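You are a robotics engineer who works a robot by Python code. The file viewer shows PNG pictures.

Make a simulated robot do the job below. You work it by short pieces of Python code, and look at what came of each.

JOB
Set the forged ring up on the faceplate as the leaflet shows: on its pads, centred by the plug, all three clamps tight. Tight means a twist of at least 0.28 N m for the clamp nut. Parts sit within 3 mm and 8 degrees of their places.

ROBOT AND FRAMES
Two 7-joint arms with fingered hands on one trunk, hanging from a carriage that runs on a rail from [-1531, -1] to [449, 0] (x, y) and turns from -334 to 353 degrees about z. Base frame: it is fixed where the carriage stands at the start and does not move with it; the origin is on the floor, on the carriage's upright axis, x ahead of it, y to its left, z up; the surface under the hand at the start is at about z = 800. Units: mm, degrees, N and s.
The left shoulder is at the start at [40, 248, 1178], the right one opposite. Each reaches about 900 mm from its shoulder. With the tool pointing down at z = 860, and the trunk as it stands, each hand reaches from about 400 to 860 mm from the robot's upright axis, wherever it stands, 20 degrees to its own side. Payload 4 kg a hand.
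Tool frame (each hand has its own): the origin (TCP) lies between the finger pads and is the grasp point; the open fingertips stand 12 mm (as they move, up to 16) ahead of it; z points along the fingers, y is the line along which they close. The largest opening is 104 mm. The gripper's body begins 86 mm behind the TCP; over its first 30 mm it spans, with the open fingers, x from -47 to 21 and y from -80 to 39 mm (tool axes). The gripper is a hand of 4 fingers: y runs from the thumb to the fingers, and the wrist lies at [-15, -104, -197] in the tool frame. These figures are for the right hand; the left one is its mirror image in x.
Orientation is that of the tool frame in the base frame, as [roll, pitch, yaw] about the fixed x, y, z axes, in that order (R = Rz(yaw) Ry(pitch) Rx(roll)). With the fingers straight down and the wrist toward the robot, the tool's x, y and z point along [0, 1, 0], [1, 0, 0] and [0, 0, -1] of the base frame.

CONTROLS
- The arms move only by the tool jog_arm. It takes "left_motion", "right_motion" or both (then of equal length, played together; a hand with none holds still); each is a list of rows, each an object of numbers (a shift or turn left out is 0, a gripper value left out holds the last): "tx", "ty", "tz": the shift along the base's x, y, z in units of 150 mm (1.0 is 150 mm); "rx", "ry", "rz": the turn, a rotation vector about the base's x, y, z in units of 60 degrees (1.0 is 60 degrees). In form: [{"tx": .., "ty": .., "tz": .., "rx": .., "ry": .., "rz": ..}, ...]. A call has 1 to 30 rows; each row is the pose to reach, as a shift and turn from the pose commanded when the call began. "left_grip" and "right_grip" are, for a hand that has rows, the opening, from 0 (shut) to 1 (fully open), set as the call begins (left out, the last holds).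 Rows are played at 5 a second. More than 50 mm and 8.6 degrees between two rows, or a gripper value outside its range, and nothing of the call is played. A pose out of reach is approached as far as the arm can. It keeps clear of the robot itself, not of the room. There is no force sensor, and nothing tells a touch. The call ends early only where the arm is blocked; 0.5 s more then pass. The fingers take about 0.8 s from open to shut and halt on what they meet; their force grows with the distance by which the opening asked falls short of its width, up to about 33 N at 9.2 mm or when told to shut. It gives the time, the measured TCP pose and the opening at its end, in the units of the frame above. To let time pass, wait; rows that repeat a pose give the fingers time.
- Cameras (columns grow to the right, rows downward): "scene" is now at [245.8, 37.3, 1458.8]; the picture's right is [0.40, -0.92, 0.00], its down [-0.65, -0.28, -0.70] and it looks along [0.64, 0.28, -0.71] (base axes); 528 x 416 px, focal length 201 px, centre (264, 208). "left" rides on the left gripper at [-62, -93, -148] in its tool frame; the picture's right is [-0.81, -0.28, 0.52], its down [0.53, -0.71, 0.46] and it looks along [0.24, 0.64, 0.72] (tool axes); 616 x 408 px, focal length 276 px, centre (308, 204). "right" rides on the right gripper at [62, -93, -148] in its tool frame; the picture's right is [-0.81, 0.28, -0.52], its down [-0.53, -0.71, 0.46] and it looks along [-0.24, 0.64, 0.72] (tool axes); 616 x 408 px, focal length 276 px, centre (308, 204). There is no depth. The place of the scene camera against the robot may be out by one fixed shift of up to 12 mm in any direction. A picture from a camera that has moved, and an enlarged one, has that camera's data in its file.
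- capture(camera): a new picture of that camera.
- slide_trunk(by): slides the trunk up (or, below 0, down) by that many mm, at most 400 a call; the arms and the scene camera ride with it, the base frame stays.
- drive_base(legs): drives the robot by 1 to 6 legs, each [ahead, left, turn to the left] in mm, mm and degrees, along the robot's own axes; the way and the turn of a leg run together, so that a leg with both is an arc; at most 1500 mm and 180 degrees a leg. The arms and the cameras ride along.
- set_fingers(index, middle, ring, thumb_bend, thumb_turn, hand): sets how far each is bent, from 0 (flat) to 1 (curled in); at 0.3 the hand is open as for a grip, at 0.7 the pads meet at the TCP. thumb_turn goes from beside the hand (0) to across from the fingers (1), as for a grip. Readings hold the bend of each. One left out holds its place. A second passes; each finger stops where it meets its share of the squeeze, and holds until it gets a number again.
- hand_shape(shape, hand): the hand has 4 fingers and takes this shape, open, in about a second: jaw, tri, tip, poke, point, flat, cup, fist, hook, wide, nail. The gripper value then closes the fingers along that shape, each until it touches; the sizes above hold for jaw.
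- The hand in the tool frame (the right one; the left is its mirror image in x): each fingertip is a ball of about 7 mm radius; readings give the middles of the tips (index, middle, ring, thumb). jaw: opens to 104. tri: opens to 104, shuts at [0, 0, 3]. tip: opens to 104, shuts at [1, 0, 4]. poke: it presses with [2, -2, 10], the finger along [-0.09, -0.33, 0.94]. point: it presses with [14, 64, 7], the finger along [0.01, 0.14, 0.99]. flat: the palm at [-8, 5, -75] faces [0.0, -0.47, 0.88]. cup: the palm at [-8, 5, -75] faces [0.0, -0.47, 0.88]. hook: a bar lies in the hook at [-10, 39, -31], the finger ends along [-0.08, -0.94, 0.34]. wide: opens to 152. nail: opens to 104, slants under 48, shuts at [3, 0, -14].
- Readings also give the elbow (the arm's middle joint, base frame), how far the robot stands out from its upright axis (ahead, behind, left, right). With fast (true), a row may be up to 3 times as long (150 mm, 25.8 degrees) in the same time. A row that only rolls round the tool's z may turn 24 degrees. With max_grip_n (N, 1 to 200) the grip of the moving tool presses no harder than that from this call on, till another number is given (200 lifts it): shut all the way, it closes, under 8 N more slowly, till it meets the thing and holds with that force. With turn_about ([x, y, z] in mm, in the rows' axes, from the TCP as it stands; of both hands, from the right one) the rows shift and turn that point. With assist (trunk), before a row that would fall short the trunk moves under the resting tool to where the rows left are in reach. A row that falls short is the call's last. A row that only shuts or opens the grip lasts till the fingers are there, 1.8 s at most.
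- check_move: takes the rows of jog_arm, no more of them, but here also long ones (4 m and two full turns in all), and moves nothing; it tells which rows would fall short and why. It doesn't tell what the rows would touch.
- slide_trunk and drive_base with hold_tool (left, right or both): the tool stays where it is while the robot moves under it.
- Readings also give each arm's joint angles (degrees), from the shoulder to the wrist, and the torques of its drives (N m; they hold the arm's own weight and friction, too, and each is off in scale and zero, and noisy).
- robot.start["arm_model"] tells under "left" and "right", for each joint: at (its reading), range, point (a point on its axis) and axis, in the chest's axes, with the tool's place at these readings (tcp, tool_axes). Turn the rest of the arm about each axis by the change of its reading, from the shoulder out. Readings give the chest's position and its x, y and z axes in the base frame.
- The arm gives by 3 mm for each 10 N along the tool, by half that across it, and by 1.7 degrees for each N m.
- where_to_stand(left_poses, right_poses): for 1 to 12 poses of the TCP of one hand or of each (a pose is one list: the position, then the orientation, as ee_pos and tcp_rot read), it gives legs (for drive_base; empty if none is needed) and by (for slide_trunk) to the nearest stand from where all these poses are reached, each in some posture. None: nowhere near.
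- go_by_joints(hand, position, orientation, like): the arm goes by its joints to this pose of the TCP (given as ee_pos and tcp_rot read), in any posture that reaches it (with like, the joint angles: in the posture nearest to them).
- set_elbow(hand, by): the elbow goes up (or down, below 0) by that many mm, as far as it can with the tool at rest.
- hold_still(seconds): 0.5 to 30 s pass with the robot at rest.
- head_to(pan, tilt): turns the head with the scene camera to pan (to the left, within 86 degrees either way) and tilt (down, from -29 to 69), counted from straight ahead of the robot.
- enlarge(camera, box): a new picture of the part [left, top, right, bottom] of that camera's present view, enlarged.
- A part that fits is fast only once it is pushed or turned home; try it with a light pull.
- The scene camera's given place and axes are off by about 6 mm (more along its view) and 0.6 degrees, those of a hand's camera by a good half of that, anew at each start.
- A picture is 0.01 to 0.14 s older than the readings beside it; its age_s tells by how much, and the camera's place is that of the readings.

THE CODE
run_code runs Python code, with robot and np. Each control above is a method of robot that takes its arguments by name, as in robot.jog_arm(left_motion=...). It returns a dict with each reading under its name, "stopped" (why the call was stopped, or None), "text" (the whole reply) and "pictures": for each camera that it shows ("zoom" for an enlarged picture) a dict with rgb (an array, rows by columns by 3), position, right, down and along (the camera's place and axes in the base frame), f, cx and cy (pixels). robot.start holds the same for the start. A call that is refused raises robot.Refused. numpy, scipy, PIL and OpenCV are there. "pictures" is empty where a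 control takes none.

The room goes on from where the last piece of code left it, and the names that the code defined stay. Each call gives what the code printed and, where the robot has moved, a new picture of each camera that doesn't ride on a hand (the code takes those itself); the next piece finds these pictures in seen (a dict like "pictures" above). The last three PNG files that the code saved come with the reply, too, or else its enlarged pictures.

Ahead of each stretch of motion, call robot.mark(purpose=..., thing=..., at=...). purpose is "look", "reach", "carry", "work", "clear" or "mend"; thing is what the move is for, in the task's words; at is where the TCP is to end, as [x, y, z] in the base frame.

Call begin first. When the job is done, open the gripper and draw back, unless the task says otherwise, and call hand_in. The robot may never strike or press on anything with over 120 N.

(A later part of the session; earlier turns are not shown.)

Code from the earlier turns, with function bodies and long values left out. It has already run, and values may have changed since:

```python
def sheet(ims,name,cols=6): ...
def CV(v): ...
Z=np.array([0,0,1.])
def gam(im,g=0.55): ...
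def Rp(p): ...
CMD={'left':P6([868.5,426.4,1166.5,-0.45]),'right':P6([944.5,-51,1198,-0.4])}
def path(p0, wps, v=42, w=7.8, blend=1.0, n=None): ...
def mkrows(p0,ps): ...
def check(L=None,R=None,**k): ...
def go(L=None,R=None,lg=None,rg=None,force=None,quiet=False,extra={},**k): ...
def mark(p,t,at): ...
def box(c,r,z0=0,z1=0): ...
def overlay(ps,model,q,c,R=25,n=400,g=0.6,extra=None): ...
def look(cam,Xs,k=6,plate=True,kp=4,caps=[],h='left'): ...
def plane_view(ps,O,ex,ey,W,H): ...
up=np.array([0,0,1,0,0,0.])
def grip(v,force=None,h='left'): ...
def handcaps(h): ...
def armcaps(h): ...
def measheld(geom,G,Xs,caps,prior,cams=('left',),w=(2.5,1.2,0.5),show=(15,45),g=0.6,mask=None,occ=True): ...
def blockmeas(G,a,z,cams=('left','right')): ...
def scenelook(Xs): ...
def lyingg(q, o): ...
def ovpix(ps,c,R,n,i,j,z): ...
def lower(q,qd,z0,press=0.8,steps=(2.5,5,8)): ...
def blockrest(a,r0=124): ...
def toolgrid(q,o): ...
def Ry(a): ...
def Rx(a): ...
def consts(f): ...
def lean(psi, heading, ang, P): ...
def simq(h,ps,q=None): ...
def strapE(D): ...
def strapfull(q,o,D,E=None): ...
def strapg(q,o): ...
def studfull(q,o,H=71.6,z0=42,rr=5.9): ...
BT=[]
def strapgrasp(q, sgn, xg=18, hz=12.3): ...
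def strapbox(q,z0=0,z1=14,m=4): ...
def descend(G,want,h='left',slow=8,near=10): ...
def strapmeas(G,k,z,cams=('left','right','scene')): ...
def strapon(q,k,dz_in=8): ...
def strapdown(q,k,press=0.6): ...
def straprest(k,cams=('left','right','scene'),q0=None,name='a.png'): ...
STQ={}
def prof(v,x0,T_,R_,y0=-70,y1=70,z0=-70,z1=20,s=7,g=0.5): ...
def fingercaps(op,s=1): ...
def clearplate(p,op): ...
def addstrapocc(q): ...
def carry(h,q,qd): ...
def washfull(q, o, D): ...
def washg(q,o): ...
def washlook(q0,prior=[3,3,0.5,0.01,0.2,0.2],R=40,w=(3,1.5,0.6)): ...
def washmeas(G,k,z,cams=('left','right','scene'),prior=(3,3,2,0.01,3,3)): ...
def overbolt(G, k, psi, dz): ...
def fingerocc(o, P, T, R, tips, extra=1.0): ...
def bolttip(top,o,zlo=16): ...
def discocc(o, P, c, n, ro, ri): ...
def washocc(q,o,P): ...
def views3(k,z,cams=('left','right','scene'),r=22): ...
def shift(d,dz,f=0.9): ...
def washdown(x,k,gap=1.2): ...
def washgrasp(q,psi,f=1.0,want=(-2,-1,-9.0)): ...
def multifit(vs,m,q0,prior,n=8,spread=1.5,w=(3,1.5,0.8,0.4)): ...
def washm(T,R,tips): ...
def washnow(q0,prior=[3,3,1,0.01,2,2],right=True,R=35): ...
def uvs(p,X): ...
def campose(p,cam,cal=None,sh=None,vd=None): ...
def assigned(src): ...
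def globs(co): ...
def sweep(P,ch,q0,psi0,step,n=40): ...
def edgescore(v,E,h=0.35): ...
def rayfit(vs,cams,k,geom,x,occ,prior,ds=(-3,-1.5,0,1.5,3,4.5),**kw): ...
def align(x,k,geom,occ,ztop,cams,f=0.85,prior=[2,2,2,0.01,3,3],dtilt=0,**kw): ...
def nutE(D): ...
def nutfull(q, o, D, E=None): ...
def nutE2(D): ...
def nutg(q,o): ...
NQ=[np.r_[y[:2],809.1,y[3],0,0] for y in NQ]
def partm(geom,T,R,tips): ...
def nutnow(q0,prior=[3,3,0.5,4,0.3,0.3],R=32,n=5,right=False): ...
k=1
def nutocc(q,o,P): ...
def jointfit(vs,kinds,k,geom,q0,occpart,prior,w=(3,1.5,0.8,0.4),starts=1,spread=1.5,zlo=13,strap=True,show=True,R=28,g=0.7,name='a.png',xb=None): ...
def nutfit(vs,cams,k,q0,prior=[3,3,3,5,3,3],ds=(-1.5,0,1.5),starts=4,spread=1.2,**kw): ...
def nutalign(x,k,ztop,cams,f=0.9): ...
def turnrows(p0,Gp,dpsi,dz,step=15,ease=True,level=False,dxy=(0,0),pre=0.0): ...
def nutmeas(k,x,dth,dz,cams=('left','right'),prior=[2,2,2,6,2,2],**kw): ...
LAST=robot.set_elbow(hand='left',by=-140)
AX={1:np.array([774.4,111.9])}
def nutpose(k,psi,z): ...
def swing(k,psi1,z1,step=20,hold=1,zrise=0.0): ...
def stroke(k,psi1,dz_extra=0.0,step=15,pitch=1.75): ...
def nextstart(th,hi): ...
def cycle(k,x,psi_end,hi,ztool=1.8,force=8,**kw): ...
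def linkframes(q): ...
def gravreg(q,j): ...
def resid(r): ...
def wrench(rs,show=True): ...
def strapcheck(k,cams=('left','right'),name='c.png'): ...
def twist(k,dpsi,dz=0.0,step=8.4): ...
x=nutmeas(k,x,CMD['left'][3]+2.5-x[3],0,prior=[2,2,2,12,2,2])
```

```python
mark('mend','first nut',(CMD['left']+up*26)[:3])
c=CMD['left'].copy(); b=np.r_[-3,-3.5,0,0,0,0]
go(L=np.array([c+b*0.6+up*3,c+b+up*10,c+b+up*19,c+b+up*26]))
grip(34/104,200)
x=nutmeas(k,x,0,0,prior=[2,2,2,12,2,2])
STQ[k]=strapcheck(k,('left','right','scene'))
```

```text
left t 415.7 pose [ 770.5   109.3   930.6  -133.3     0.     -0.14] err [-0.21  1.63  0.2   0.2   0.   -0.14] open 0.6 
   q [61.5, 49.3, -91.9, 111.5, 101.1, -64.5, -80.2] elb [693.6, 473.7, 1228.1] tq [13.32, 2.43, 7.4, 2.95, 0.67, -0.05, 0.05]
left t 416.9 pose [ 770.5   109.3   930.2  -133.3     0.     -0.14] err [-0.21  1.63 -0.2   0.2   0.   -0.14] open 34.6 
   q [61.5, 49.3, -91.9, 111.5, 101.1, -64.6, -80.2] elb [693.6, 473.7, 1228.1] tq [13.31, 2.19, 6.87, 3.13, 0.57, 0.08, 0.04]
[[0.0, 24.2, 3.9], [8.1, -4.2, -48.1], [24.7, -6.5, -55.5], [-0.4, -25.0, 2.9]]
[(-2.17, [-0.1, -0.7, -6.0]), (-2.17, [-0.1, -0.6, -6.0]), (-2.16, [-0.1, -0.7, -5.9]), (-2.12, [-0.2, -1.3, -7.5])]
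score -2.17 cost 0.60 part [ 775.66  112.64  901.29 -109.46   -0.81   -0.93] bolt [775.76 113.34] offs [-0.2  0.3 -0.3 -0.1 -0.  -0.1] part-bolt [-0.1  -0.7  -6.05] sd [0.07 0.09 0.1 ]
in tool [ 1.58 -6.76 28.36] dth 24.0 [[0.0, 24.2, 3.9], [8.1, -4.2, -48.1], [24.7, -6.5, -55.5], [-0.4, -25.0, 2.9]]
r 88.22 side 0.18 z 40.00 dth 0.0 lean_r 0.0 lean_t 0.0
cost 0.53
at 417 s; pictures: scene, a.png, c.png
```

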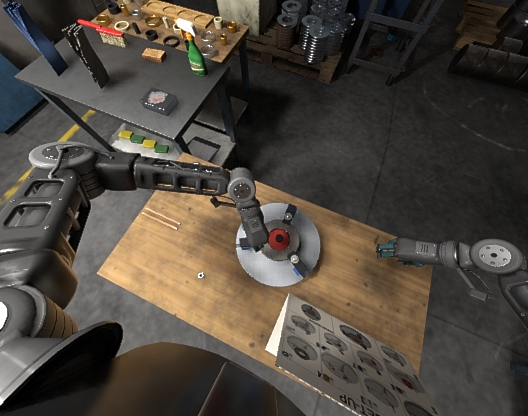

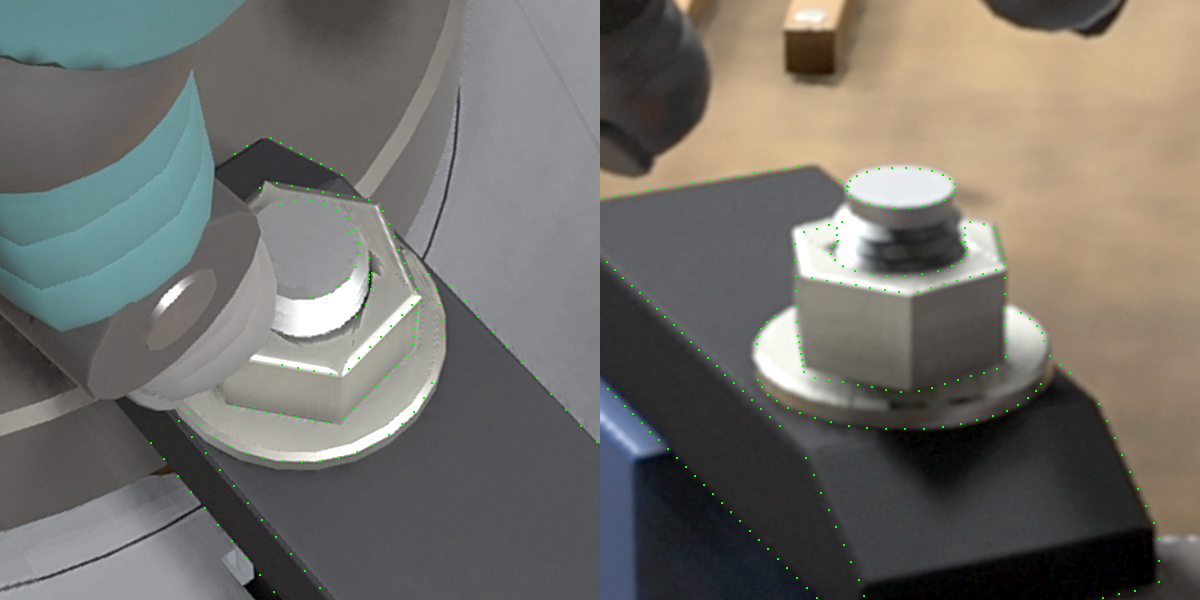

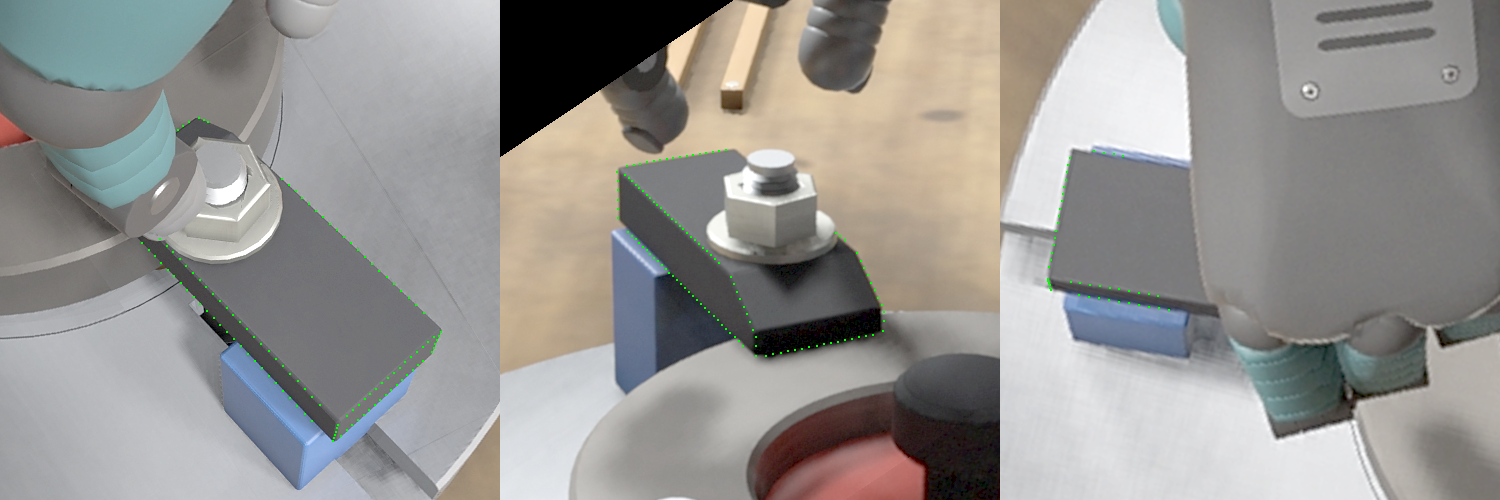

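```python
Xs=np.vstack([box(np.array([1000,y_,804.]),30,-6,10) for y_ in (290,400,530)])
sv=scenelook(Xs); vr2=look('right',Xs,6,h='right',kp=4,caps=handcaps('left'))
def strip(v,z,s=5.5):
    return gam(plane_view(v,np.array([1035,545,z]),np.array([0,-1/s,0]),np.array([-1/s,0,0]),int(280*s),int(70*s)),0.8)
sheet([strip(CV('l1'),807),strip(sv,807),strip(CV('s2'),807)],'a.png',1)
E0=lambda q,o:(np.zeros((0,3)),)*3+(np.zeros(0,bool),)
sheet([overlay(v,E0,np.zeros(6),np.array([1000,300,805.]),28,500,0.8) for v in (CV('l1'),sv,vr2)]+[overlay(v,E0,np.zeros(6),np.array([995,512,805.]),32,500,0.8) for v in (CV('l1'),sv,vr2)],'b.png',3)
```

```text
plate scene [819.56  36.38 834.41   0.19  -0.02   0.12] cost 0.16 sd [0.19 0.16 0.51 0.1  0.14 0.13] n 111
plate right [816.89  36.91 836.66   0.25   0.09  -0.04] cost 0.33 sd [0.09 0.24 0.19 0.05 0.04 0.04] n 276
at 417 s; pictures: a.png, b.png
```

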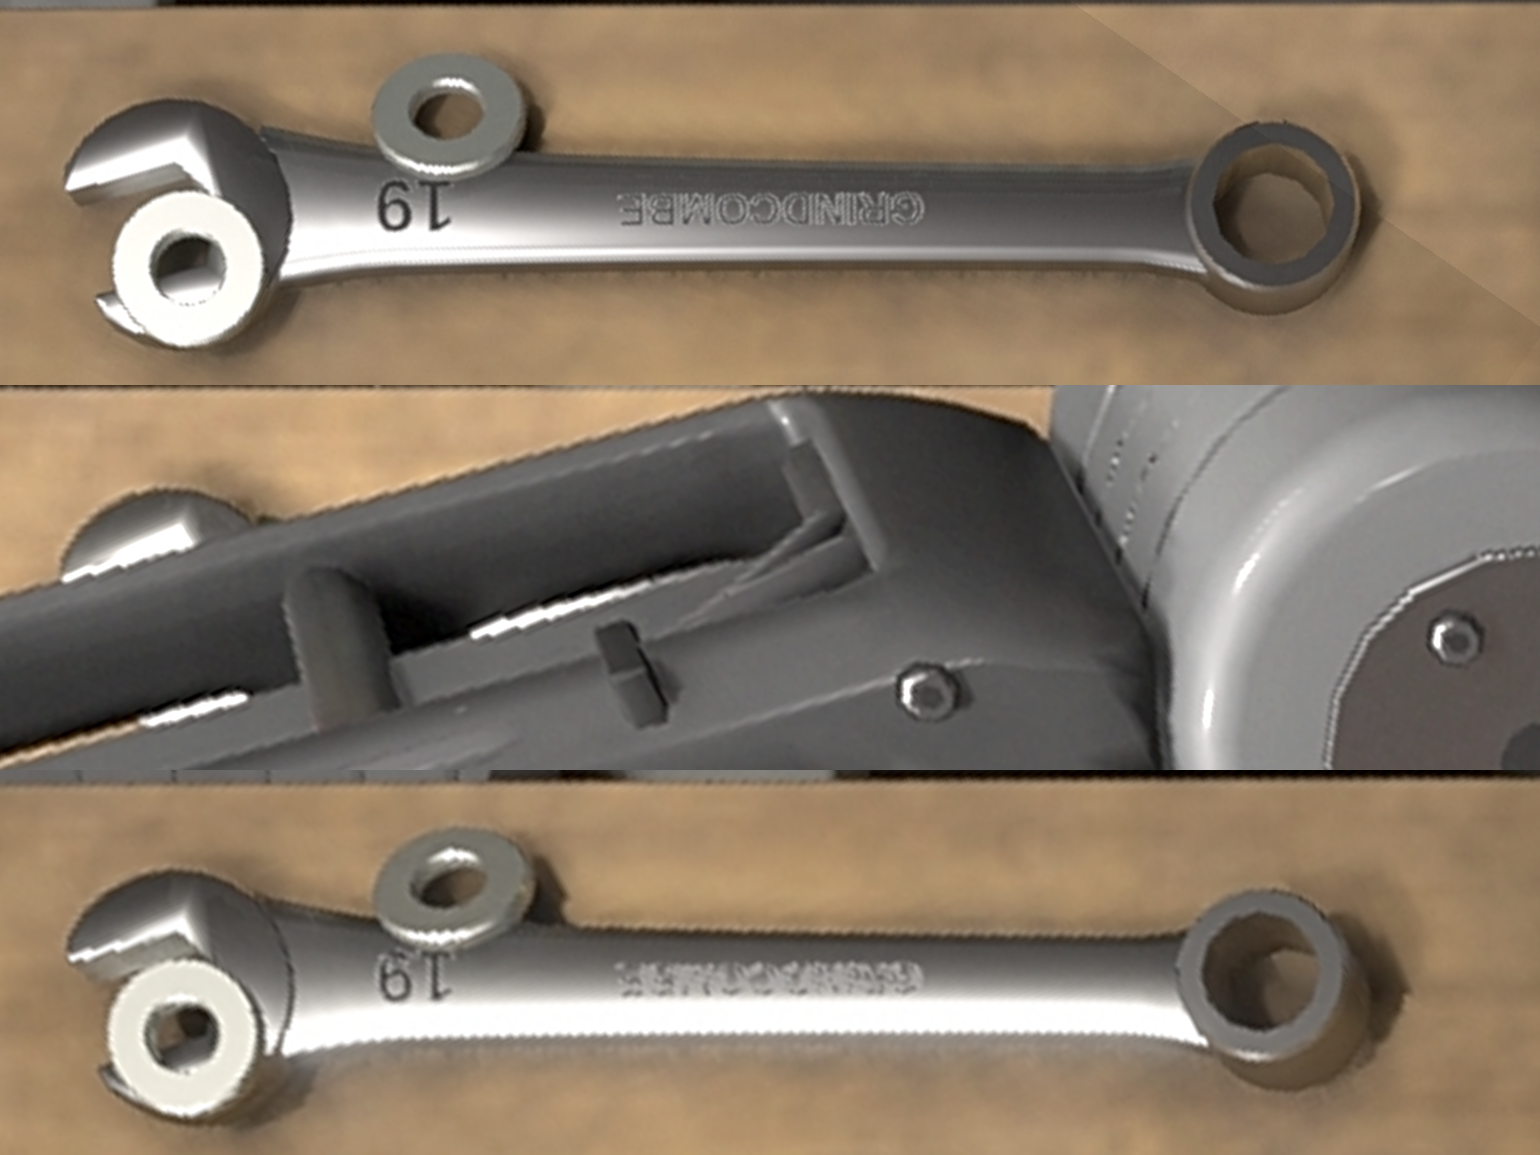

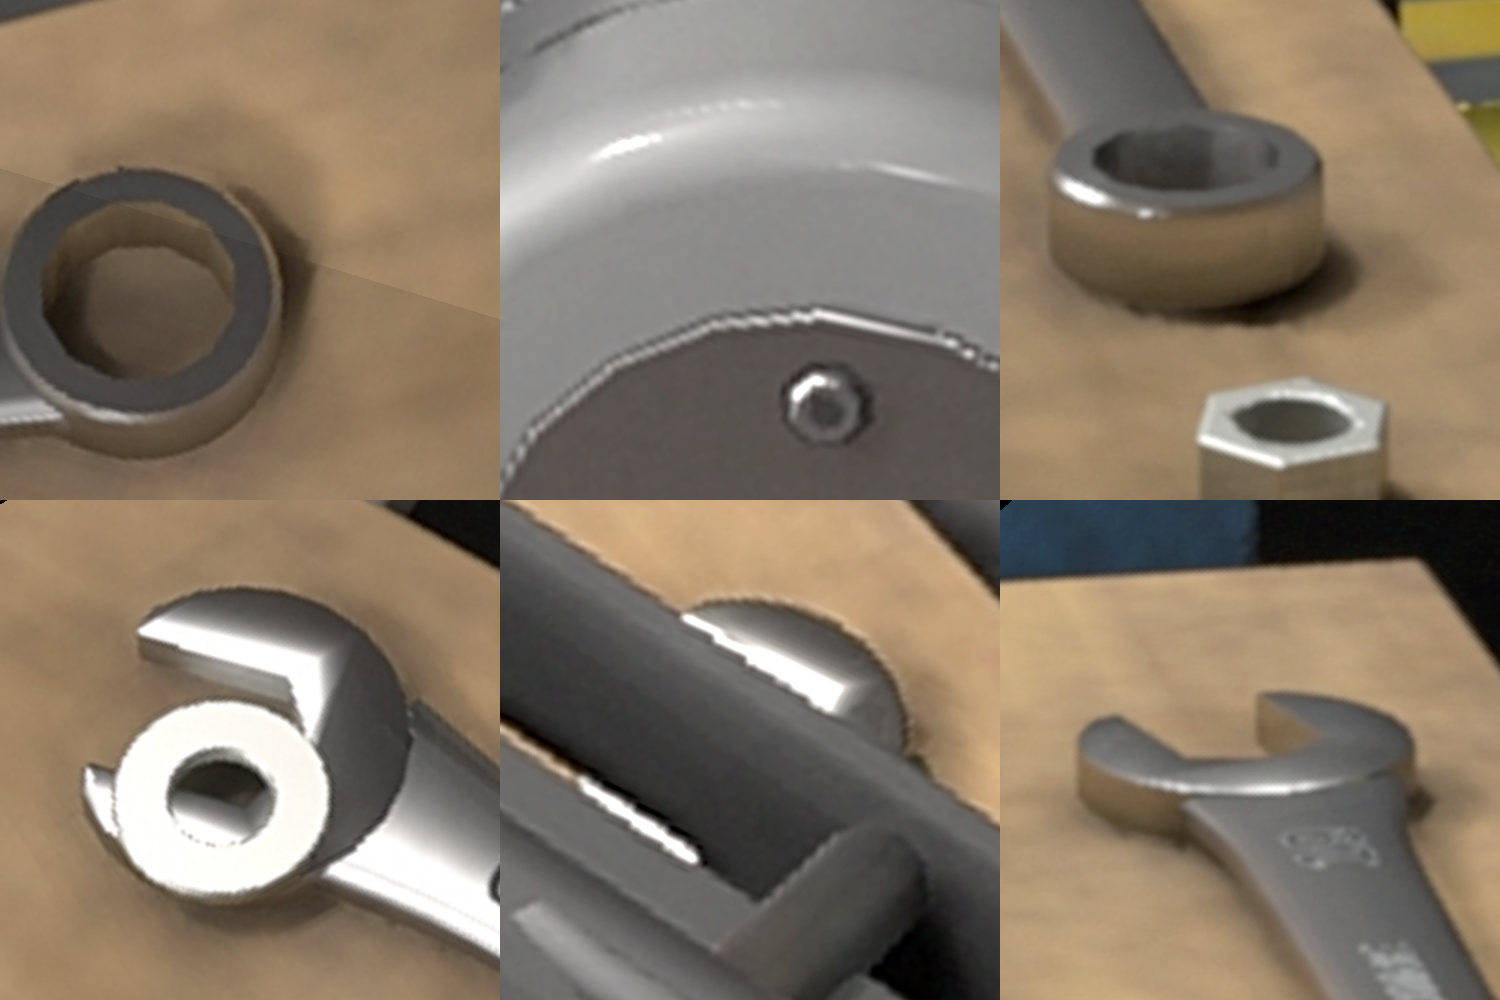

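```python
NH={1:x.copy()}
qN=NQ[1]; gN=np.r_[qN[:2],799.15+12.8,qN[3]-60,0,0]
c=CMD['left'].copy()
W=[np.r_[700,185,920,-100,0,0],np.r_[615,240,865,-50,0,0],gN+up*22]
check(L=W)
ps=path(CMD['left'],W); print(np.c_[ps,simq('left',ps)].round(0)[::2])
mark('reach','second nut',gN[:3])
go(L=W,lg=32/104)
qN=qN.copy(); qN[3]-=60
q,G,vl=nutnow(qN)
```

```text
{'left': 15} every row is in reach
left fingertips at the last pose, as now bent (base frame): [[612.0, 234.0, 830.0], [595.0, 258.0, 881.0], [603.0, 273.0, 889.0], [573.0, 264.0, 831.0]]
[[ 767.  112.  930. -132.    0.    0.   61.   50.  -92.  112.  101.  -64.  -79.    0.  685.  477. 1229.]
 [ 739.  142.  926. -119.    0.    0.   58.   61.  -93.  121.   96.  -55.  -70.    0.  640.  516. 1243.]
 [ 708.  175.  921. -104.    0.    0.   54.   72.  -95.  129.   90.  -43.  -60.    0.  584.  548. 1266.]
 [ 681.  197.  908.  -89.    0.    0.   49.   81.  -98.  134.   78.  -31.  -46.    0.  542.  564. 1286.]
 [ 656.  213.  892.  -74.    0.    0.   42.   86. -100.  137.   52.  -21.  -18.    0.  513.  570. 1300.]
 [ 631.  230.  875.  -59.    0.    0.   33.   89. -101.  138.    2.  -18.   35.    0.  497.  572. 1309.]
 [ 606.  244.  852.  -45.    0.    0.   26.   88. -105.  136.  -36.  -27.   78.    0.  494.  571. 1300.]
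 [ 593.  249.  834.  -37.    0.    0.   23.   85. -106.  134.  -44.  -35.   90.    0.  497.  569. 1284.]]
left t 420.4 pose [592.8  250.1  833.8  -37.2   -0.16  -0.38] err [-0.22  1.35 -0.15 -0.03 -0.16 -0.38] open 32.7 
   q [19.8, 85.1, -104.2, 133.8, -46.4, -35.0, 91.4] elb [498.5, 570.6, 1283.0] tq [1.16, 10.06, 0.77, 5.68, -0.23, -0.06, 0.03]
cost 0.66 [591.77 249.72 809.08 -36.82  -0.     0.01] [0.26 0.07 0.42 0.79 0.29 0.27]
in tool [-0.18 -0.67 23.88] axis lean [0.   0.53] tool-CMD [-0.78  0.84 -0.98  0.27 -0.32 -0.42]
at 420 s; pictures: scene, a.png
```

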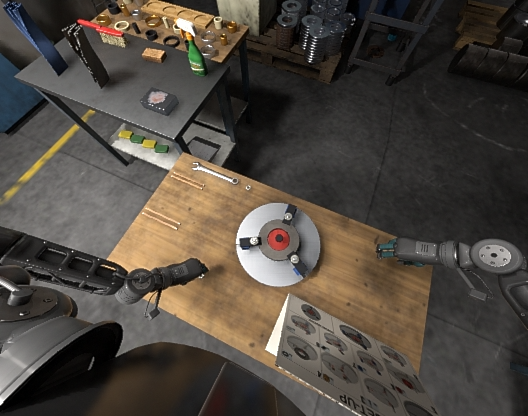

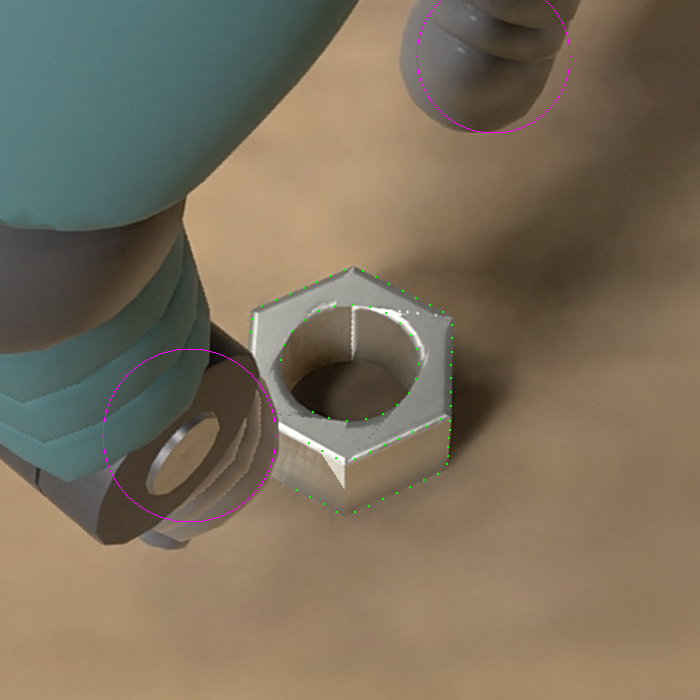

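```python
t=descend(G,[0,-1.0,2.5]); t[2]=812.0
go(L=np.array([t+up*13,t+up*6,t+up*2,t]))
wrench(LAST)
grip(0,8)
go(L=np.array([t+up*7,t+up*15]))
print(LAST['left_fingertips'])
q,G,vl=nutnow(q+up*15,[3,3,3,5,6,6])
```

```text
left t 421.5 pose [592.1  249.3  812.   -37.    -0.18  -0.24] err [-1.08  0.89  0.    0.17 -0.18 -0.24] open 33.2 
   q [19.0, 81.7, -103.9, 129.8, -47.8, -35.1, 93.4] elb [504.5, 566.4, 1267.1] tq [0.89, 9.19, 1.14, 4.09, -0.22, -0.04, 0.02]
resid [-0.51 -0.47 -0.06 -1.13  0.1  -0.03 -0.04] F [ 0.7 -0.6 -4.3] Tz -0.02 +- 0.06
left t 423.2 pose [593.2  249.1  813.1  -37.1   -0.12  -0.16] err [ 0.02  0.69  1.1   0.07 -0.12 -0.16] open 16.7 
   q [19.0, 81.8, -104.0, 129.8, -47.4, -35.0, 93.1] elb [504.8, 567.0, 1267.8] tq [1.42, 9.26, 1.0, 4.84, -0.35, 0.0, 0.07]
[[-0.8, 13.6, 2.8], [7.9, -4.7, -51.3], [25.2, -7.1, -60.6], [-0.1, -16.0, 3.2]]
left t 424.0 pose [593.8  247.9  825.7  -37.1   -0.26  -0.18] err [ 0.62 -0.51 -1.3   0.07 -0.26 -0.18] open 14.5 
   q [19.3, 83.9, -103.6, 132.6, -45.9, -35.0, 91.3] elb [501.5, 568.0, 1278.7] tq [2.11, 9.19, 1.0, 5.06, -0.32, 0.04, 0.04]
[[-0.6, 13.7, 3.8], [7.7, -2.5, -58.3], [24.8, -5.1, -64.5], [-0.1, -15.3, 3.2]]
cost 0.50 [592.26 247.39 824.48 -37.84   0.36   2.38] [0.68 0.14 0.98 1.19 1.34 0.98]
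in tool [-0.81 -0.96  2.11] axis lean [0.98 2.46] tool-CMD [ 0.34 -0.94 -0.41  0.27 -0.33 -0.18]
at 424 s; pictures: scene, a.png
```

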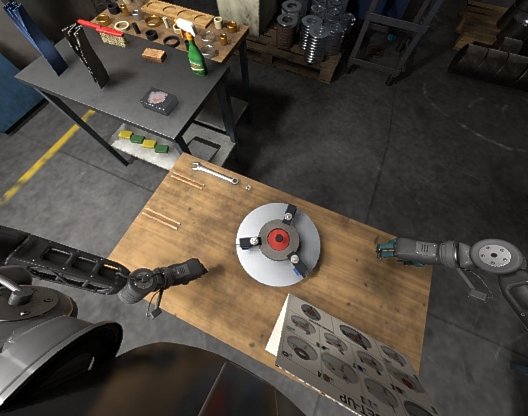

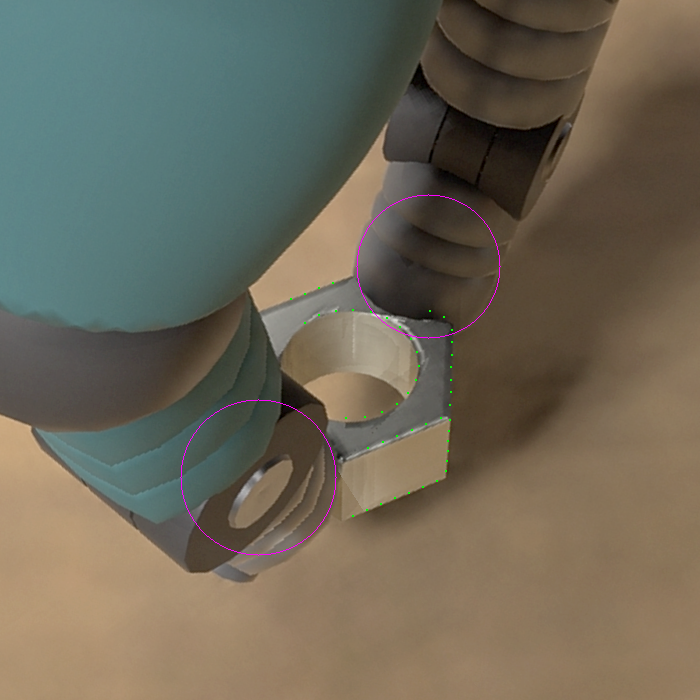

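```python
k=2
Gn=(np.array([0.0,-1.1,3.2]),G[1])
h=overbolt(Gn,k,25,14.0); h[4:]*=0.6; h[:3]=BT[k]+Z*14-Rp(h)@Gn[0]
print(h)
c=CMD['left'].copy()
W=[c+up*18+np.r_[5,-12,0,2,0,0],np.r_[665,95,890,-8,0,0],np.r_[742,-2,932,15,h[4:]],h+up*4,h]
check(L=W)
ps=path(CMD['left'],W); S_=simq('left',ps); print(np.c_[ps,S_].round(0)[::2])
rows=np.vstack([ps[::2],[h],turnrows(h,np.array([0,-1,8.]),-290,-12,24,level=True)])
print(robot.check_move(left_motion=mkrows(c,rows))['text'])
```

```text
[776.47 -39.26 924.37  25.     1.16  -1.09]
{'left': 11} every row is in reach
left fingertips at the last pose, as now bent (base frame): [[790.0, -34.0, 920.0], [769.0, -34.0, 982.0], [760.0, -20.0, 989.0], [763.0, -46.0, 921.0]]
[[ 596.  242.  834.  -36.    0.    0.   20.   84. -103.  134.  -42.  -36.   88.    0.  498.  567. 1278.]
 [ 623.  184.  862.  -25.    0.    0.   21.   74. -101.  140.  -29.  -55.   84.    0.  520.  551. 1228.]
 [ 658.  112.  885.  -11.    0.   -0.   21.   54.  -95.  140.  -20.  -80.   85.    0.  556.  494. 1142.]
 [ 703.   47.  911.    3.    1.   -1.   21.   34.  -86.  133.  -14. -100.   87.    0.  588.  406. 1077.]
 [ 753.  -13.  929.   18.    1.   -1.   23.   16.  -79.  120.  -14. -113.   91.    0.  612.  308. 1050.]
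 [ 776.  -39.  924.   25.    1.   -1.   24.    9.  -77.  111.  -14. -115.   94.    0.  619.  268. 1047.]]
every row is in reach
left fingertips at the last pose, as now bent (base frame): [[775.0, -24.0, 908.0], [768.0, -42.0, 970.0], [751.0, -46.0, 977.0], [777.0, -53.0, 909.0]]
at 424 s; pictures: scene
```

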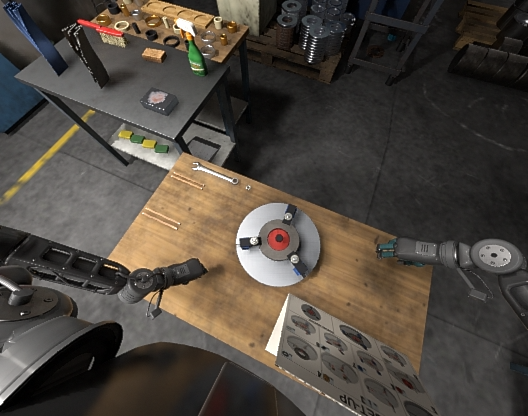

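```python
mark('carry','second nut',(h-up*13)[:3])
go(L=W,v=36)
cams=('left','right')
vs=views3(k,BT[k][2]+14,cams)
x=nutfit(vs,cams,k,np.r_[BT[k]+Z*14,25,0,0],starts=7,spread=1.6,ds=(-3,-1.5,0,1.5,3))
```

```text
left t 427.1 pose [777.5  -38.   923.8   25.19   1.27  -1.06] err [ 1.03  1.26 -0.57  0.19  0.11  0.03] open 14.4 
   q [25.3, 9.4, -78.0, 111.1, -12.1, -115.4, 95.7] elb [629.8, 267.4, 1050.3] tq [9.51, -5.19, 3.24, 6.67, -0.66, -0.06, 0.05]
[(-2.26, [2.0, 0.4, 13.2]), (-2.26, [2.0, 0.4, 13.2]), (-2.26, [2.0, 0.4, 13.2]), (-2.26, [2.0, 0.3, 13.2]), (-2.25, [2.0, 0.4, 13.2]), (-2.15, [2.4, 1.4, 11.9])]
score -2.26 cost 0.51 part [777.58 -39.15 920.37  25.22   0.62  -0.85] bolt [775.6  -39.56] offs [-0.  -0.2  0.6  0.1  0.2 -0. ] part-bolt [ 1.97  0.41 13.23] sd [0.09 0.12 0.11]
at 427 s; pictures: scene, a.png
```

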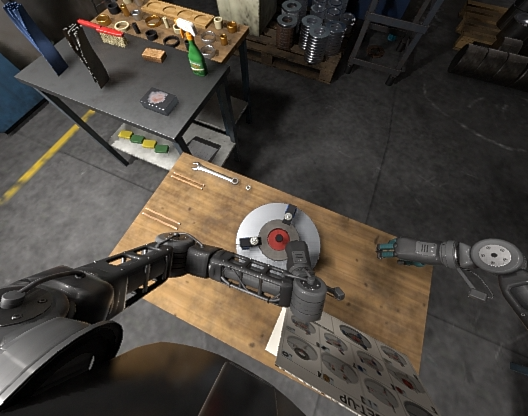

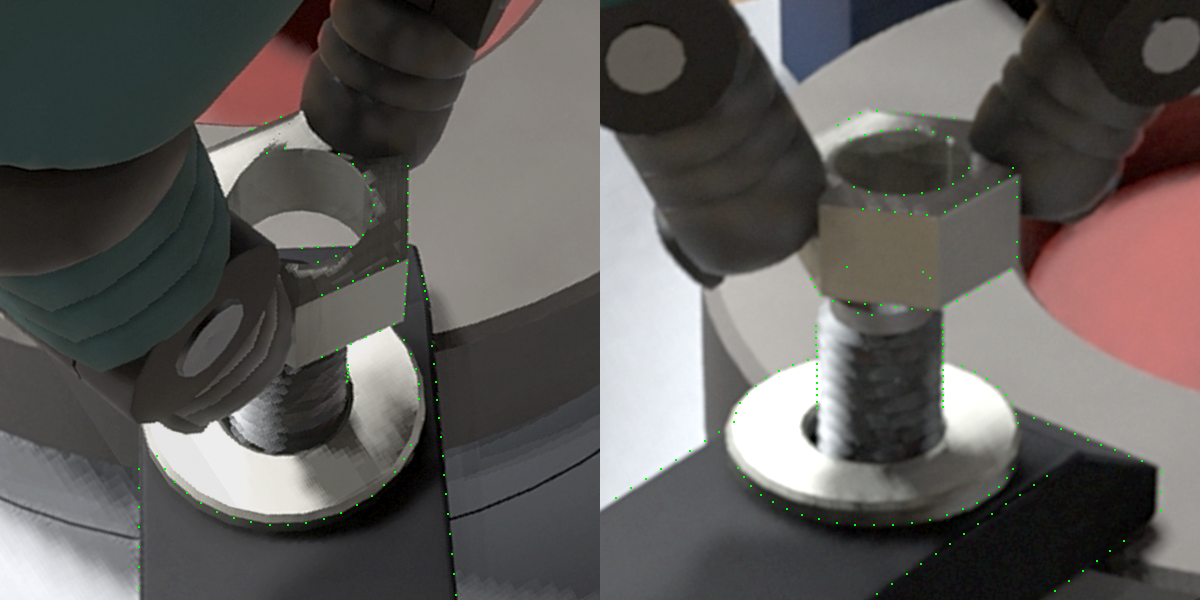

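```python
x=nutalign(x,k,11.3,cams)
off=x[6:8]-x[:2]
if np.linalg.norm(off)<0.85:
    t=shift(off,0,0.6); d=x[2]-(BT[k][2]+0.75)+1.2
    go(L=np.array([t-up*z for z in (1.2,2.8,5,7.5,d-2,d-0.8,d)]))
    wrench(LAST)
    x=nutmeas(k,x,0,-(d-1.2),name='b.png')
```

```text
left t 427.8 pose [774.9  -39.5  921.8   25.09   1.18  -1.1 ] err [ 0.21  0.12 -0.65  0.09  0.02 -0.01] open 14.4 
   q [25.2, 9.5, -78.3, 111.0, -12.3, -115.1, 95.9] elb [625.7, 271.5, 1050.8] tq [8.36, -4.74, 3.73, 6.4, -0.61, 0.01, -0.02]
[(-2.25, [0.9, -0.2, 11.3]), (-2.24, [0.9, -0.3, 11.3]), (-2.23, [1.0, -1.0, 11.3]), (-2.22, [1.1, -1.1, 11.3])]
score -2.25 cost 0.51 part [776.5  -39.9  918.44  25.28   0.65  -0.93] bolt [775.59 -39.72] offs [-0.1 -0.3  0.7  0.1  0.2 -0. ] part-bolt [ 0.91 -0.18 11.29] sd [0.09 0.12 0.11]
at 428 s; pictures: scene, a.png
```

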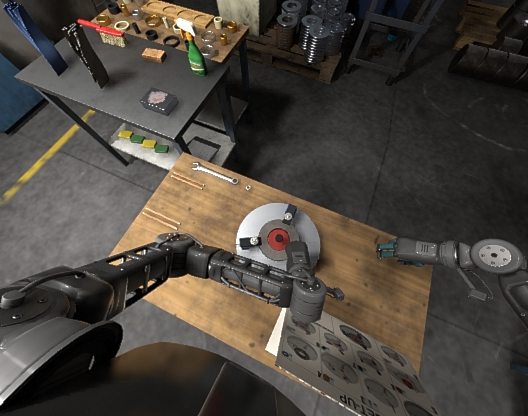

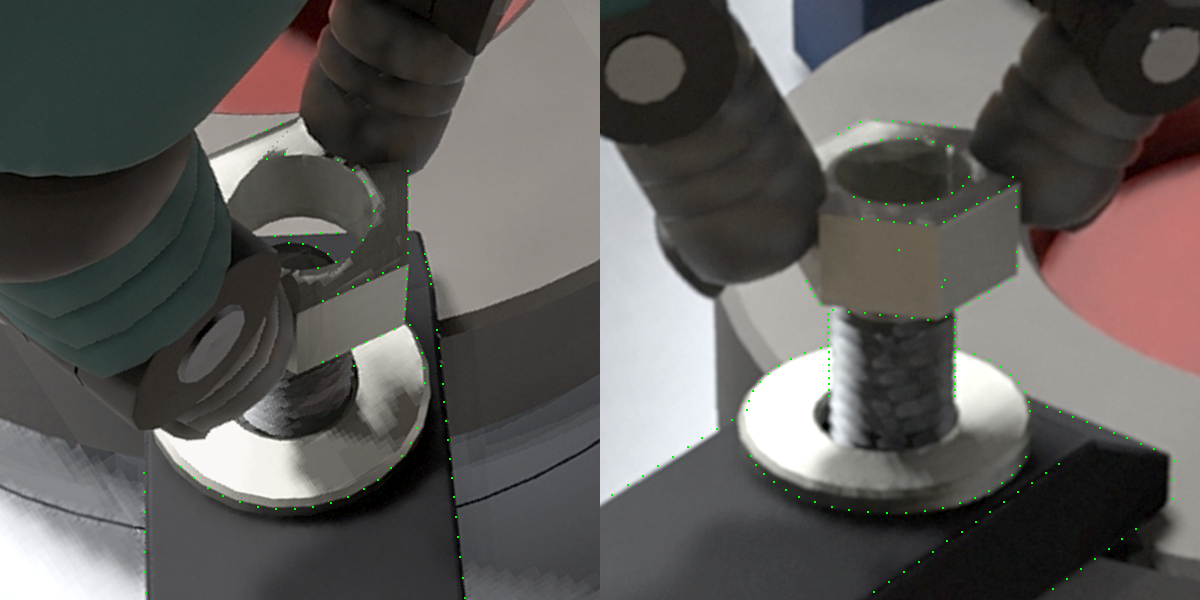

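```python
def nutdown(x,k):
    off=x[6:8]-x[:2]
    t=shift(off,0,0.85); d=x[2]-(BT[k][2]+0.75)+1.2
    go(L=np.array([t-up*z for z in (0.6,1.8,3.2,5.2,7.5,d-2,d-0.8,d)]))
    wrench(LAST)
    return nutmeas(k,x,0,-(d-1.2))
x=nutdown(x,k)
```

```text
left t 429.9 pose [774.9  -39.3  912.2   25.09   1.18  -1.1 ] err [ 0.98  0.17  1.49  0.09  0.02 -0.01] open 14.4 
   q [24.5, 9.7, -78.6, 109.7, -12.7, -113.6, 96.5] elb [626.3, 273.3, 1048.6] tq [8.57, -4.57, 3.13, 5.17, -0.42, -0.03, 0.04]
resid [-0.14  0.58 -0.54 -1.41  0.24  0.04 -0.02] F [ 0.8 -0.  -3.6] Tz 0.00 +- 0.07
[(-2.22, [0.3, -0.5, 1.0]), (-2.21, [0.3, -0.5, 1.0]), (-2.21, [0.6, -0.5, 1.0]), (-2.21, [0.8, -0.4, 1.0])]
score -2.21 cost 0.45 part [776.1  -40.12 908.14  26.     0.03  -0.14] bolt [775.54 -39.65] offs [-0.1 -0.2  0.5  0.2  0.2 -0. ] part-bolt [ 0.57 -0.47  1.  ] sd [0.09 0.13 0.11]
in tool [-1.1  -1.06  2.09] dth 1.0 [[-0.6, 13.7, 3.8], [8.4, -2.1, -59.6], [25.5, -3.9, -65.8], [-1.1, -14.9, 3.2]]
at 430 s; pictures: scene, a.png
```

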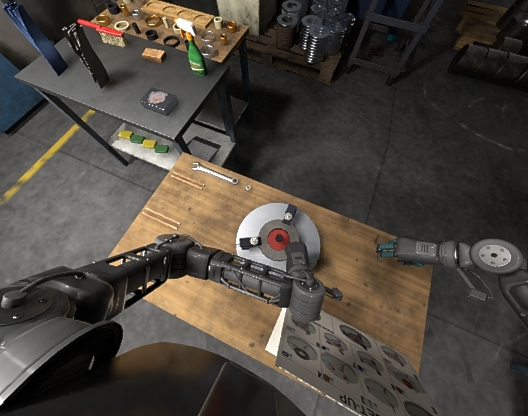

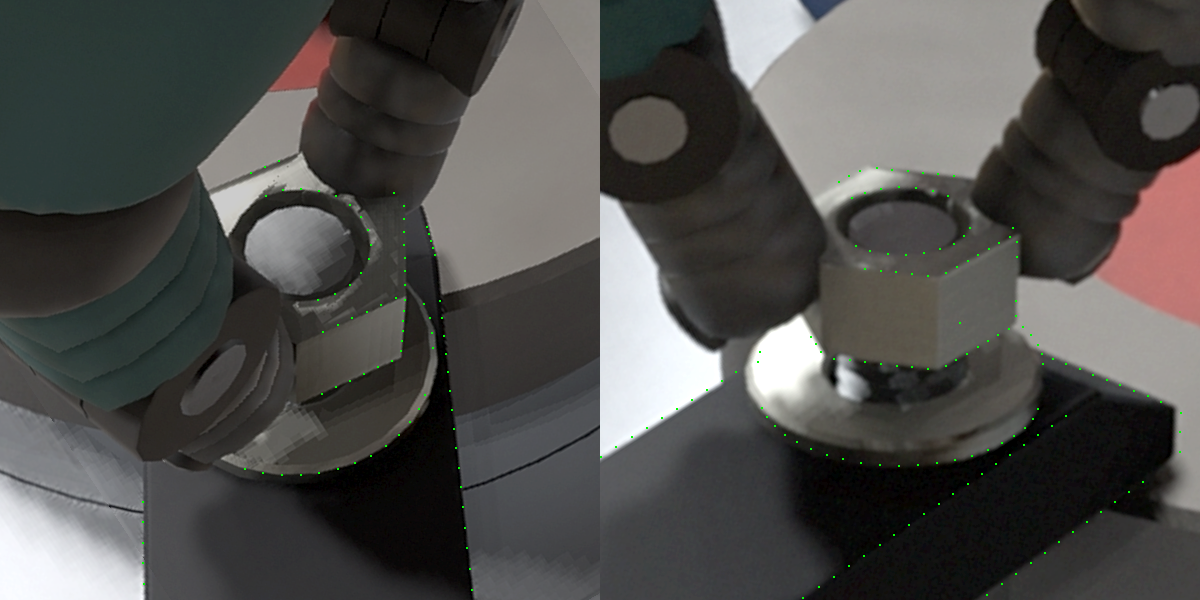

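```python
AX[2]=np.array([774.0,-40.4])
mark('work','second nut',np.r_[BT[k][:2],904])
TOT={2:0}
def cycle(k,x,psi_end,hi,ztool=1.8,force=8,close=True,dz=0.0):
    p0=CMD['left'][3]
    if close: grip(0,force)
    stroke(k,psi_end,dz)
    wrench(LAST)
    x=x.copy(); d=psi_end-p0; x[2]+=d/360*1.75; x[3]=psi_end+1.5; TOT[k]+=-d
    ps0=nextstart(x[3],hi)
    rows=swing(k,ps0,x[2]+ztool,zrise=1.0)
    r=robot.check_move(left_motion=mkrows(CMD['left'],rows))
    if 'every row is in reach' not in r['text']: print(r['text']); raise RuntimeError('reach')
    go(L=rows,lg=31/104)
    print('total turned',TOT[k])
    return nutmeas(k,x,ps0-x[3],0)
x=cycle(k,x,-266,38,ztool=2.0,close=False,dz=0.3)
```

```text
left t 434.6 pose [ 773.3   -38.8   909.4  -266.1     0.2     0.01] err [-0.63  0.6  -0.17 -0.1   0.2   0.01] open 14.5 
   q [63.4, -3.1, -102.5, 85.9, 69.8, -115.0, -170.2] elb [770.6, 195.8, 1190.5] tq [14.22, -3.93, 5.71, 2.26, -0.09, -0.5, 0.03]
resid [ 0.01  0.19 -0.97 -0.46 -0.12  0.16 -0.03] F [ 0.5  0.4 -2.5] Tz -0.05 +- 0.07
left t 439.4 pose [773.7  -38.9  910.2   35.4   -0.16  -0.12] err [-1.11  0.92  1.47 -0.1  -0.16 -0.12] open 30.9 
   q [3.6, -1.2, -60.7, 106.3, -36.7, -109.6, 84.2] elb [519.6, 213.8, 1020.1] tq [6.28, -8.04, -0.06, 6.87, -0.69, 0.0, -0.05]
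total turned 291.0
[(-2.15, [-0.0, -0.1, -0.4]), (-2.15, [-0.0, -0.1, -0.4]), (-2.15, [-0.0, -0.1, -0.4]), (-2.12, [-0.0, -0.5, -0.4])]
score -2.15 cost 0.50 part [775.49 -40.84 906.75  38.17   0.04  -0.18] bolt [775.49 -40.72] offs [0.2 0.1 0.9 0.3 0.3 0.2] part-bolt [-0.01 -0.12 -0.4 ] sd [0.06 0.11 0.1 ]
in tool [-0.77 -1.32  1.24] dth 2.7 [[0.4, 23.5, 4.0], [8.9, -4.3, -48.1], [25.4, -6.7, -54.5], [0.0, -24.0, 3.2]]
at 439 s; pictures: scene, a.png
```

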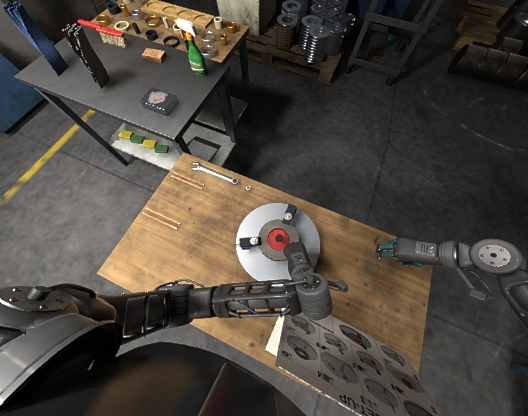

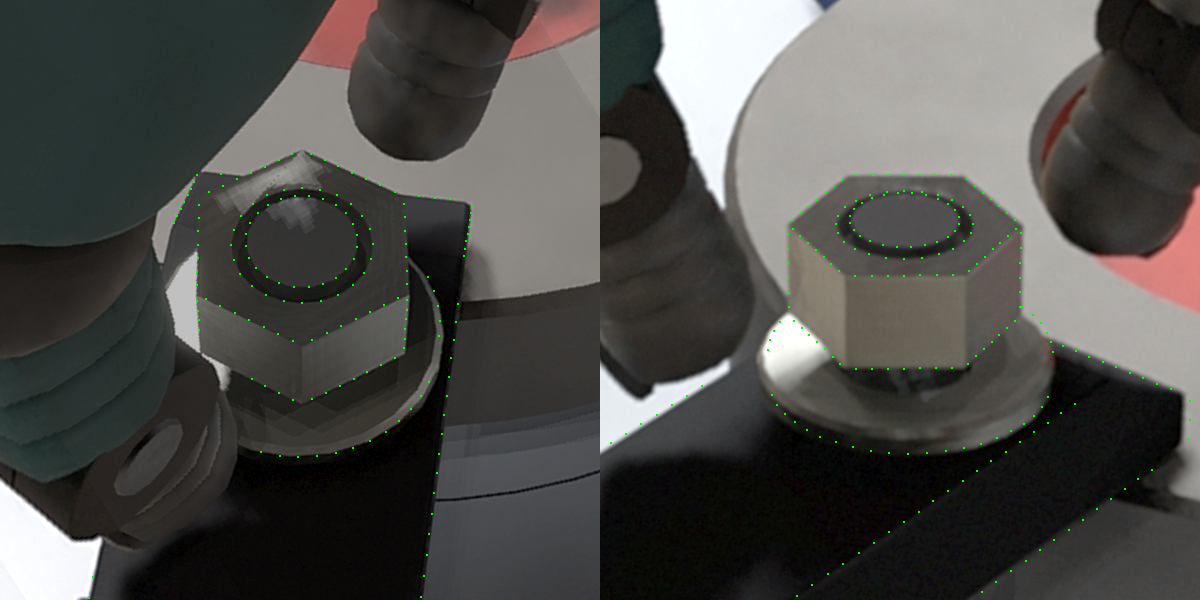

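```python
AX[2]=np.array([774.2,-40.0])
x=cycle(k,x,-265,38,ztool=2.2)
x=cycle(k,x,-265,38,ztool=2.4)
```

```text
left t 440.9 pose [773.7  -39.1  909.9   35.4    0.06  -0.08] err [-1.11  0.72  1.17 -0.1   0.06 -0.08] open 15.3 
   q [3.6, -1.2, -60.8, 106.2, -36.7, -109.6, 84.1] elb [519.6, 213.8, 1020.1] tq [5.45, -7.46, 0.19, 7.11, -0.57, 0.09, 0.03]
[[-0.8, 13.2, 3.6], [8.8, -3.4, -52.7], [24.9, -7.2, -61.2], [-1.1, -16.5, 2.4]]
left t 445.8 pose [ 774.    -39.9   907.4  -265.2    -0.09   -0.11] err [-0.11 -0.9   0.13 -0.2  -0.09 -0.11] open 16.1 
   q [63.9, -3.2, -103.2, 85.5, 70.7, -114.0, -169.3] elb [772.4, 196.4, 1191.7] tq [14.92, -3.76, 6.68, 2.75, -0.05, -0.79, 0.08]
resid [ 0.65  0.3  -0.01  0.11 -0.08 -0.13  0.02] F [0.4 0.3 0.7] Tz -0.01 +- 0.07
left t 450.5 pose [774.3  -39.6  906.9   36.6   -0.18  -0.26] err [-0.7  -0.19 -0.59  0.1  -0.18 -0.26] open 31.8 
   q [2.9, -1.8, -60.1, 105.9, -37.7, -109.5, 84.5] elb [513.7, 212.1, 1018.8] tq [6.42, -8.16, -0.41, 6.47, -0.72, -0.02, 0.03]
total turned 591.5
[(-1.95, [-0.0, -0.2, -1.8]), (-1.95, [-0.0, -0.2, -1.8]), (-1.95, [-0.0, -0.2, -1.8]), (-1.95, [-0.0, -0.2, -1.8])]
score -1.95 cost 0.64 part [775.21 -41.22 905.34  41.78   0.23  -0.28] bolt [775.22 -41.05] offs [0.5 0.3 1.1 0.6 0.5 0.3] part-bolt [-0.01 -0.17 -1.81] sd [0.06 0.11 0.11]
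in tool [-1.39 -2.17  0.41] dth 5.3 [[0.1, 22.3, 3.9], [8.1, -4.0, -47.0], [25.4, -7.6, -55.5], [0.2, -23.5, 3.5]]
left t 452.0 pose [773.9  -39.8  906.6   36.4    0.06  -0.08] err [-1.1  -0.39 -0.89 -0.1   0.06 -0.08] open 15.8 
   q [2.9, -1.8, -60.2, 105.8, -37.6, -109.5, 84.4] elb [516.7, 208.8, 1018.9] tq [5.79, -7.62, 0.04, 7.17, -0.68, 0.08, 0.01]
[[0.2, 14.1, 4.0], [7.5, -4.1, -52.5], [24.4, -6.5, -59.5], [-0.3, -15.0, 3.0]]
left t 456.9 pose [ 774.    -39.    906.7  -265.3    -0.12    0.19] err [-0.11  0.    0.68 -0.3  -0.12  0.19] open 14.4 
   q [62.5, -2.9, -102.1, 85.3, 69.1, -114.9, -170.1] elb [767.7, 197.6, 1187.8] tq [14.56, -3.56, 6.65, 2.61, -0.01, -0.73, 0.18]
resid [ 0.38  0.66  0.02 -0.19 -0.04 -0.07  0.12] F [0.4 0.4 0.1] Tz 0.13 +- 0.07
left t 461.9 pose [774.4  -39.2  906.5   36.7   -0.06   0.08] err [-0.6   0.21  0.23  0.2  -0.06  0.08] open 30.4 
   q [7.3, 0.3, -63.3, 105.6, -32.3, -112.2, 88.4] elb [541.5, 222.5, 1019.9] tq [6.53, -7.37, 0.55, 6.92, -0.67, -0.01, 0.09]
total turned 893.0
[(-1.91, [0.1, -0.0, -3.1]), (-1.91, [0.1, -0.0, -3.1]), (-1.91, [0.1, -0.0, -3.1]), (-1.91, [0.1, -0.0, -3.1])]
score -1.91 cost 0.65 part [775.51 -41.39 904.02  42.44   0.41  -0.33] bolt [775.46 -41.34] offs [0.2 0.6 0.8 0.3 0.5 0.3] part-bolt [ 0.05 -0.04 -3.13] sd [0.06 0.11 0.11]
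in tool [-1.07 -2.42  1.36] dth 5.9 [[0.0, 22.9, 4.4], [9.2, -4.8, -46.6], [24.5, -6.8, -55.2], [0.0, -23.0, 3.2]]
at 462 s; pictures: scene, a.png
```

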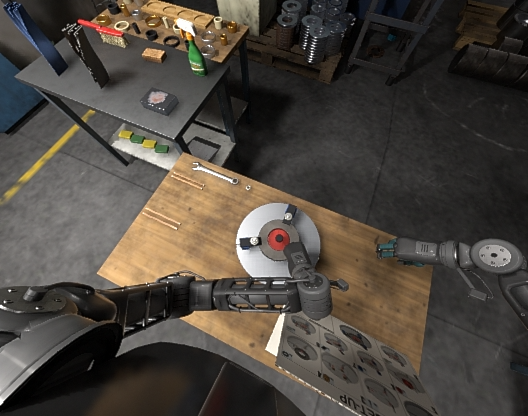

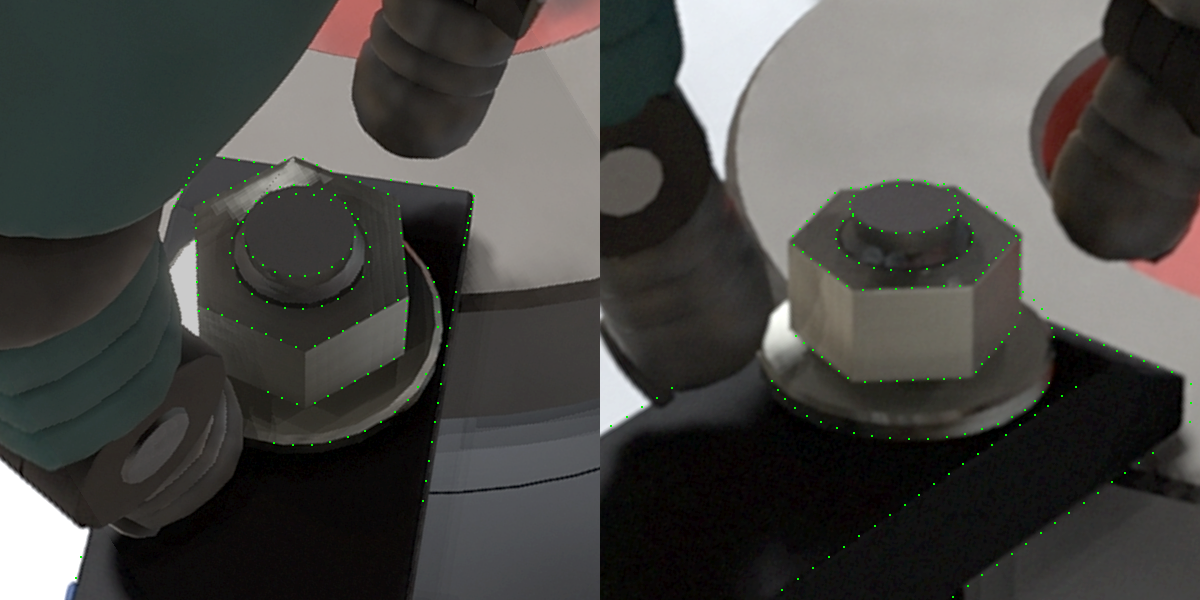

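```python
STQ[k]=strapcheck(k)
TOT[k]=883.6
AX[2]=np.array([774.5,-39.1])
x=cycle(k,x,-265,38,ztool=2.6)
STQ[k]=strapcheck(k)
```

```text
r 87.37 side -0.78 z 40.00 dth -0.4 lean_r 0.0 lean_t 0.0
cost 0.78
left t 463.2 pose [774.1  -39.5  906.2   36.7    0.04   0.28] err [-0.9  -0.09 -0.07  0.2   0.04  0.28] open 14.8 
   q [7.3, 0.3, -63.3, 105.5, -32.2, -112.2, 88.3] elb [537.1, 221.5, 1019.2] tq [6.55, -7.1, 1.0, 7.4, -0.66, 0.07, 0.04]
[[-1.2, 13.2, 4.4], [9.9, -2.2, -50.9], [24.8, -6.6, -59.9], [-1.5, -16.5, 3.6]]
left t 468.1 pose [ 776.    -38.3   904.8  -265.1    -0.1    -0.01] err [ 1.59 -0.2  -0.01 -0.1  -0.1  -0.01] open 14.4 
   q [62.7, -2.8, -102.4, 85.3, 69.3, -114.5, -169.9] elb [768.1, 197.6, 1187.7] tq [14.39, -3.0, 5.65, 2.43, 0.23, -0.87, 0.09]
resid [ 0.18  1.18 -0.98 -0.35  0.2  -0.21  0.03] F [-0.5  2.  -1.2] Tz 0.06 +- 0.07
left t 473.0 pose [776.   -37.4  905.1   36.5   -0.28   0.04] err [ 0.7   1.11 -0.05 -0.   -0.28  0.04] open 30.9 
   q [6.9, 0.6, -62.9, 106.0, -32.4, -111.7, 88.2] elb [537.6, 222.7, 1020.2] tq [6.78, -7.71, 0.45, 6.87, -0.48, -0.02, -0.03]
total turned 1185.1
[(-1.89, [0.1, 0.3, -4.8]), (-1.88, [0.1, 0.3, -4.8]), (-1.88, [0.1, 0.3, -4.8]), (-1.88, [0.1, 0.3, -4.8])]
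score -1.88 cost 0.56 part [775.68 -40.01 902.34  42.31   0.46  -0.48] bolt [775.58 -40.28] offs [ 0.2 -0.6  0.9  0.   0.1 -0.1] part-bolt [ 0.11  0.27 -4.8 ] sd [0.06 0.11 0.11]
in tool [-1.65 -3.27  2.34] dth 5.8 [[0.2, 22.8, 4.4], [8.8, -2.9, -47.1], [24.9, -6.5, -55.7], [0.0, -23.5, 3.1]]
r 87.34 side -0.82 z 40.00 dth -0.4 lean_r 0.0 lean_t 0.0
cost 0.72
at 473 s; pictures: scene, a.png, c.png
```

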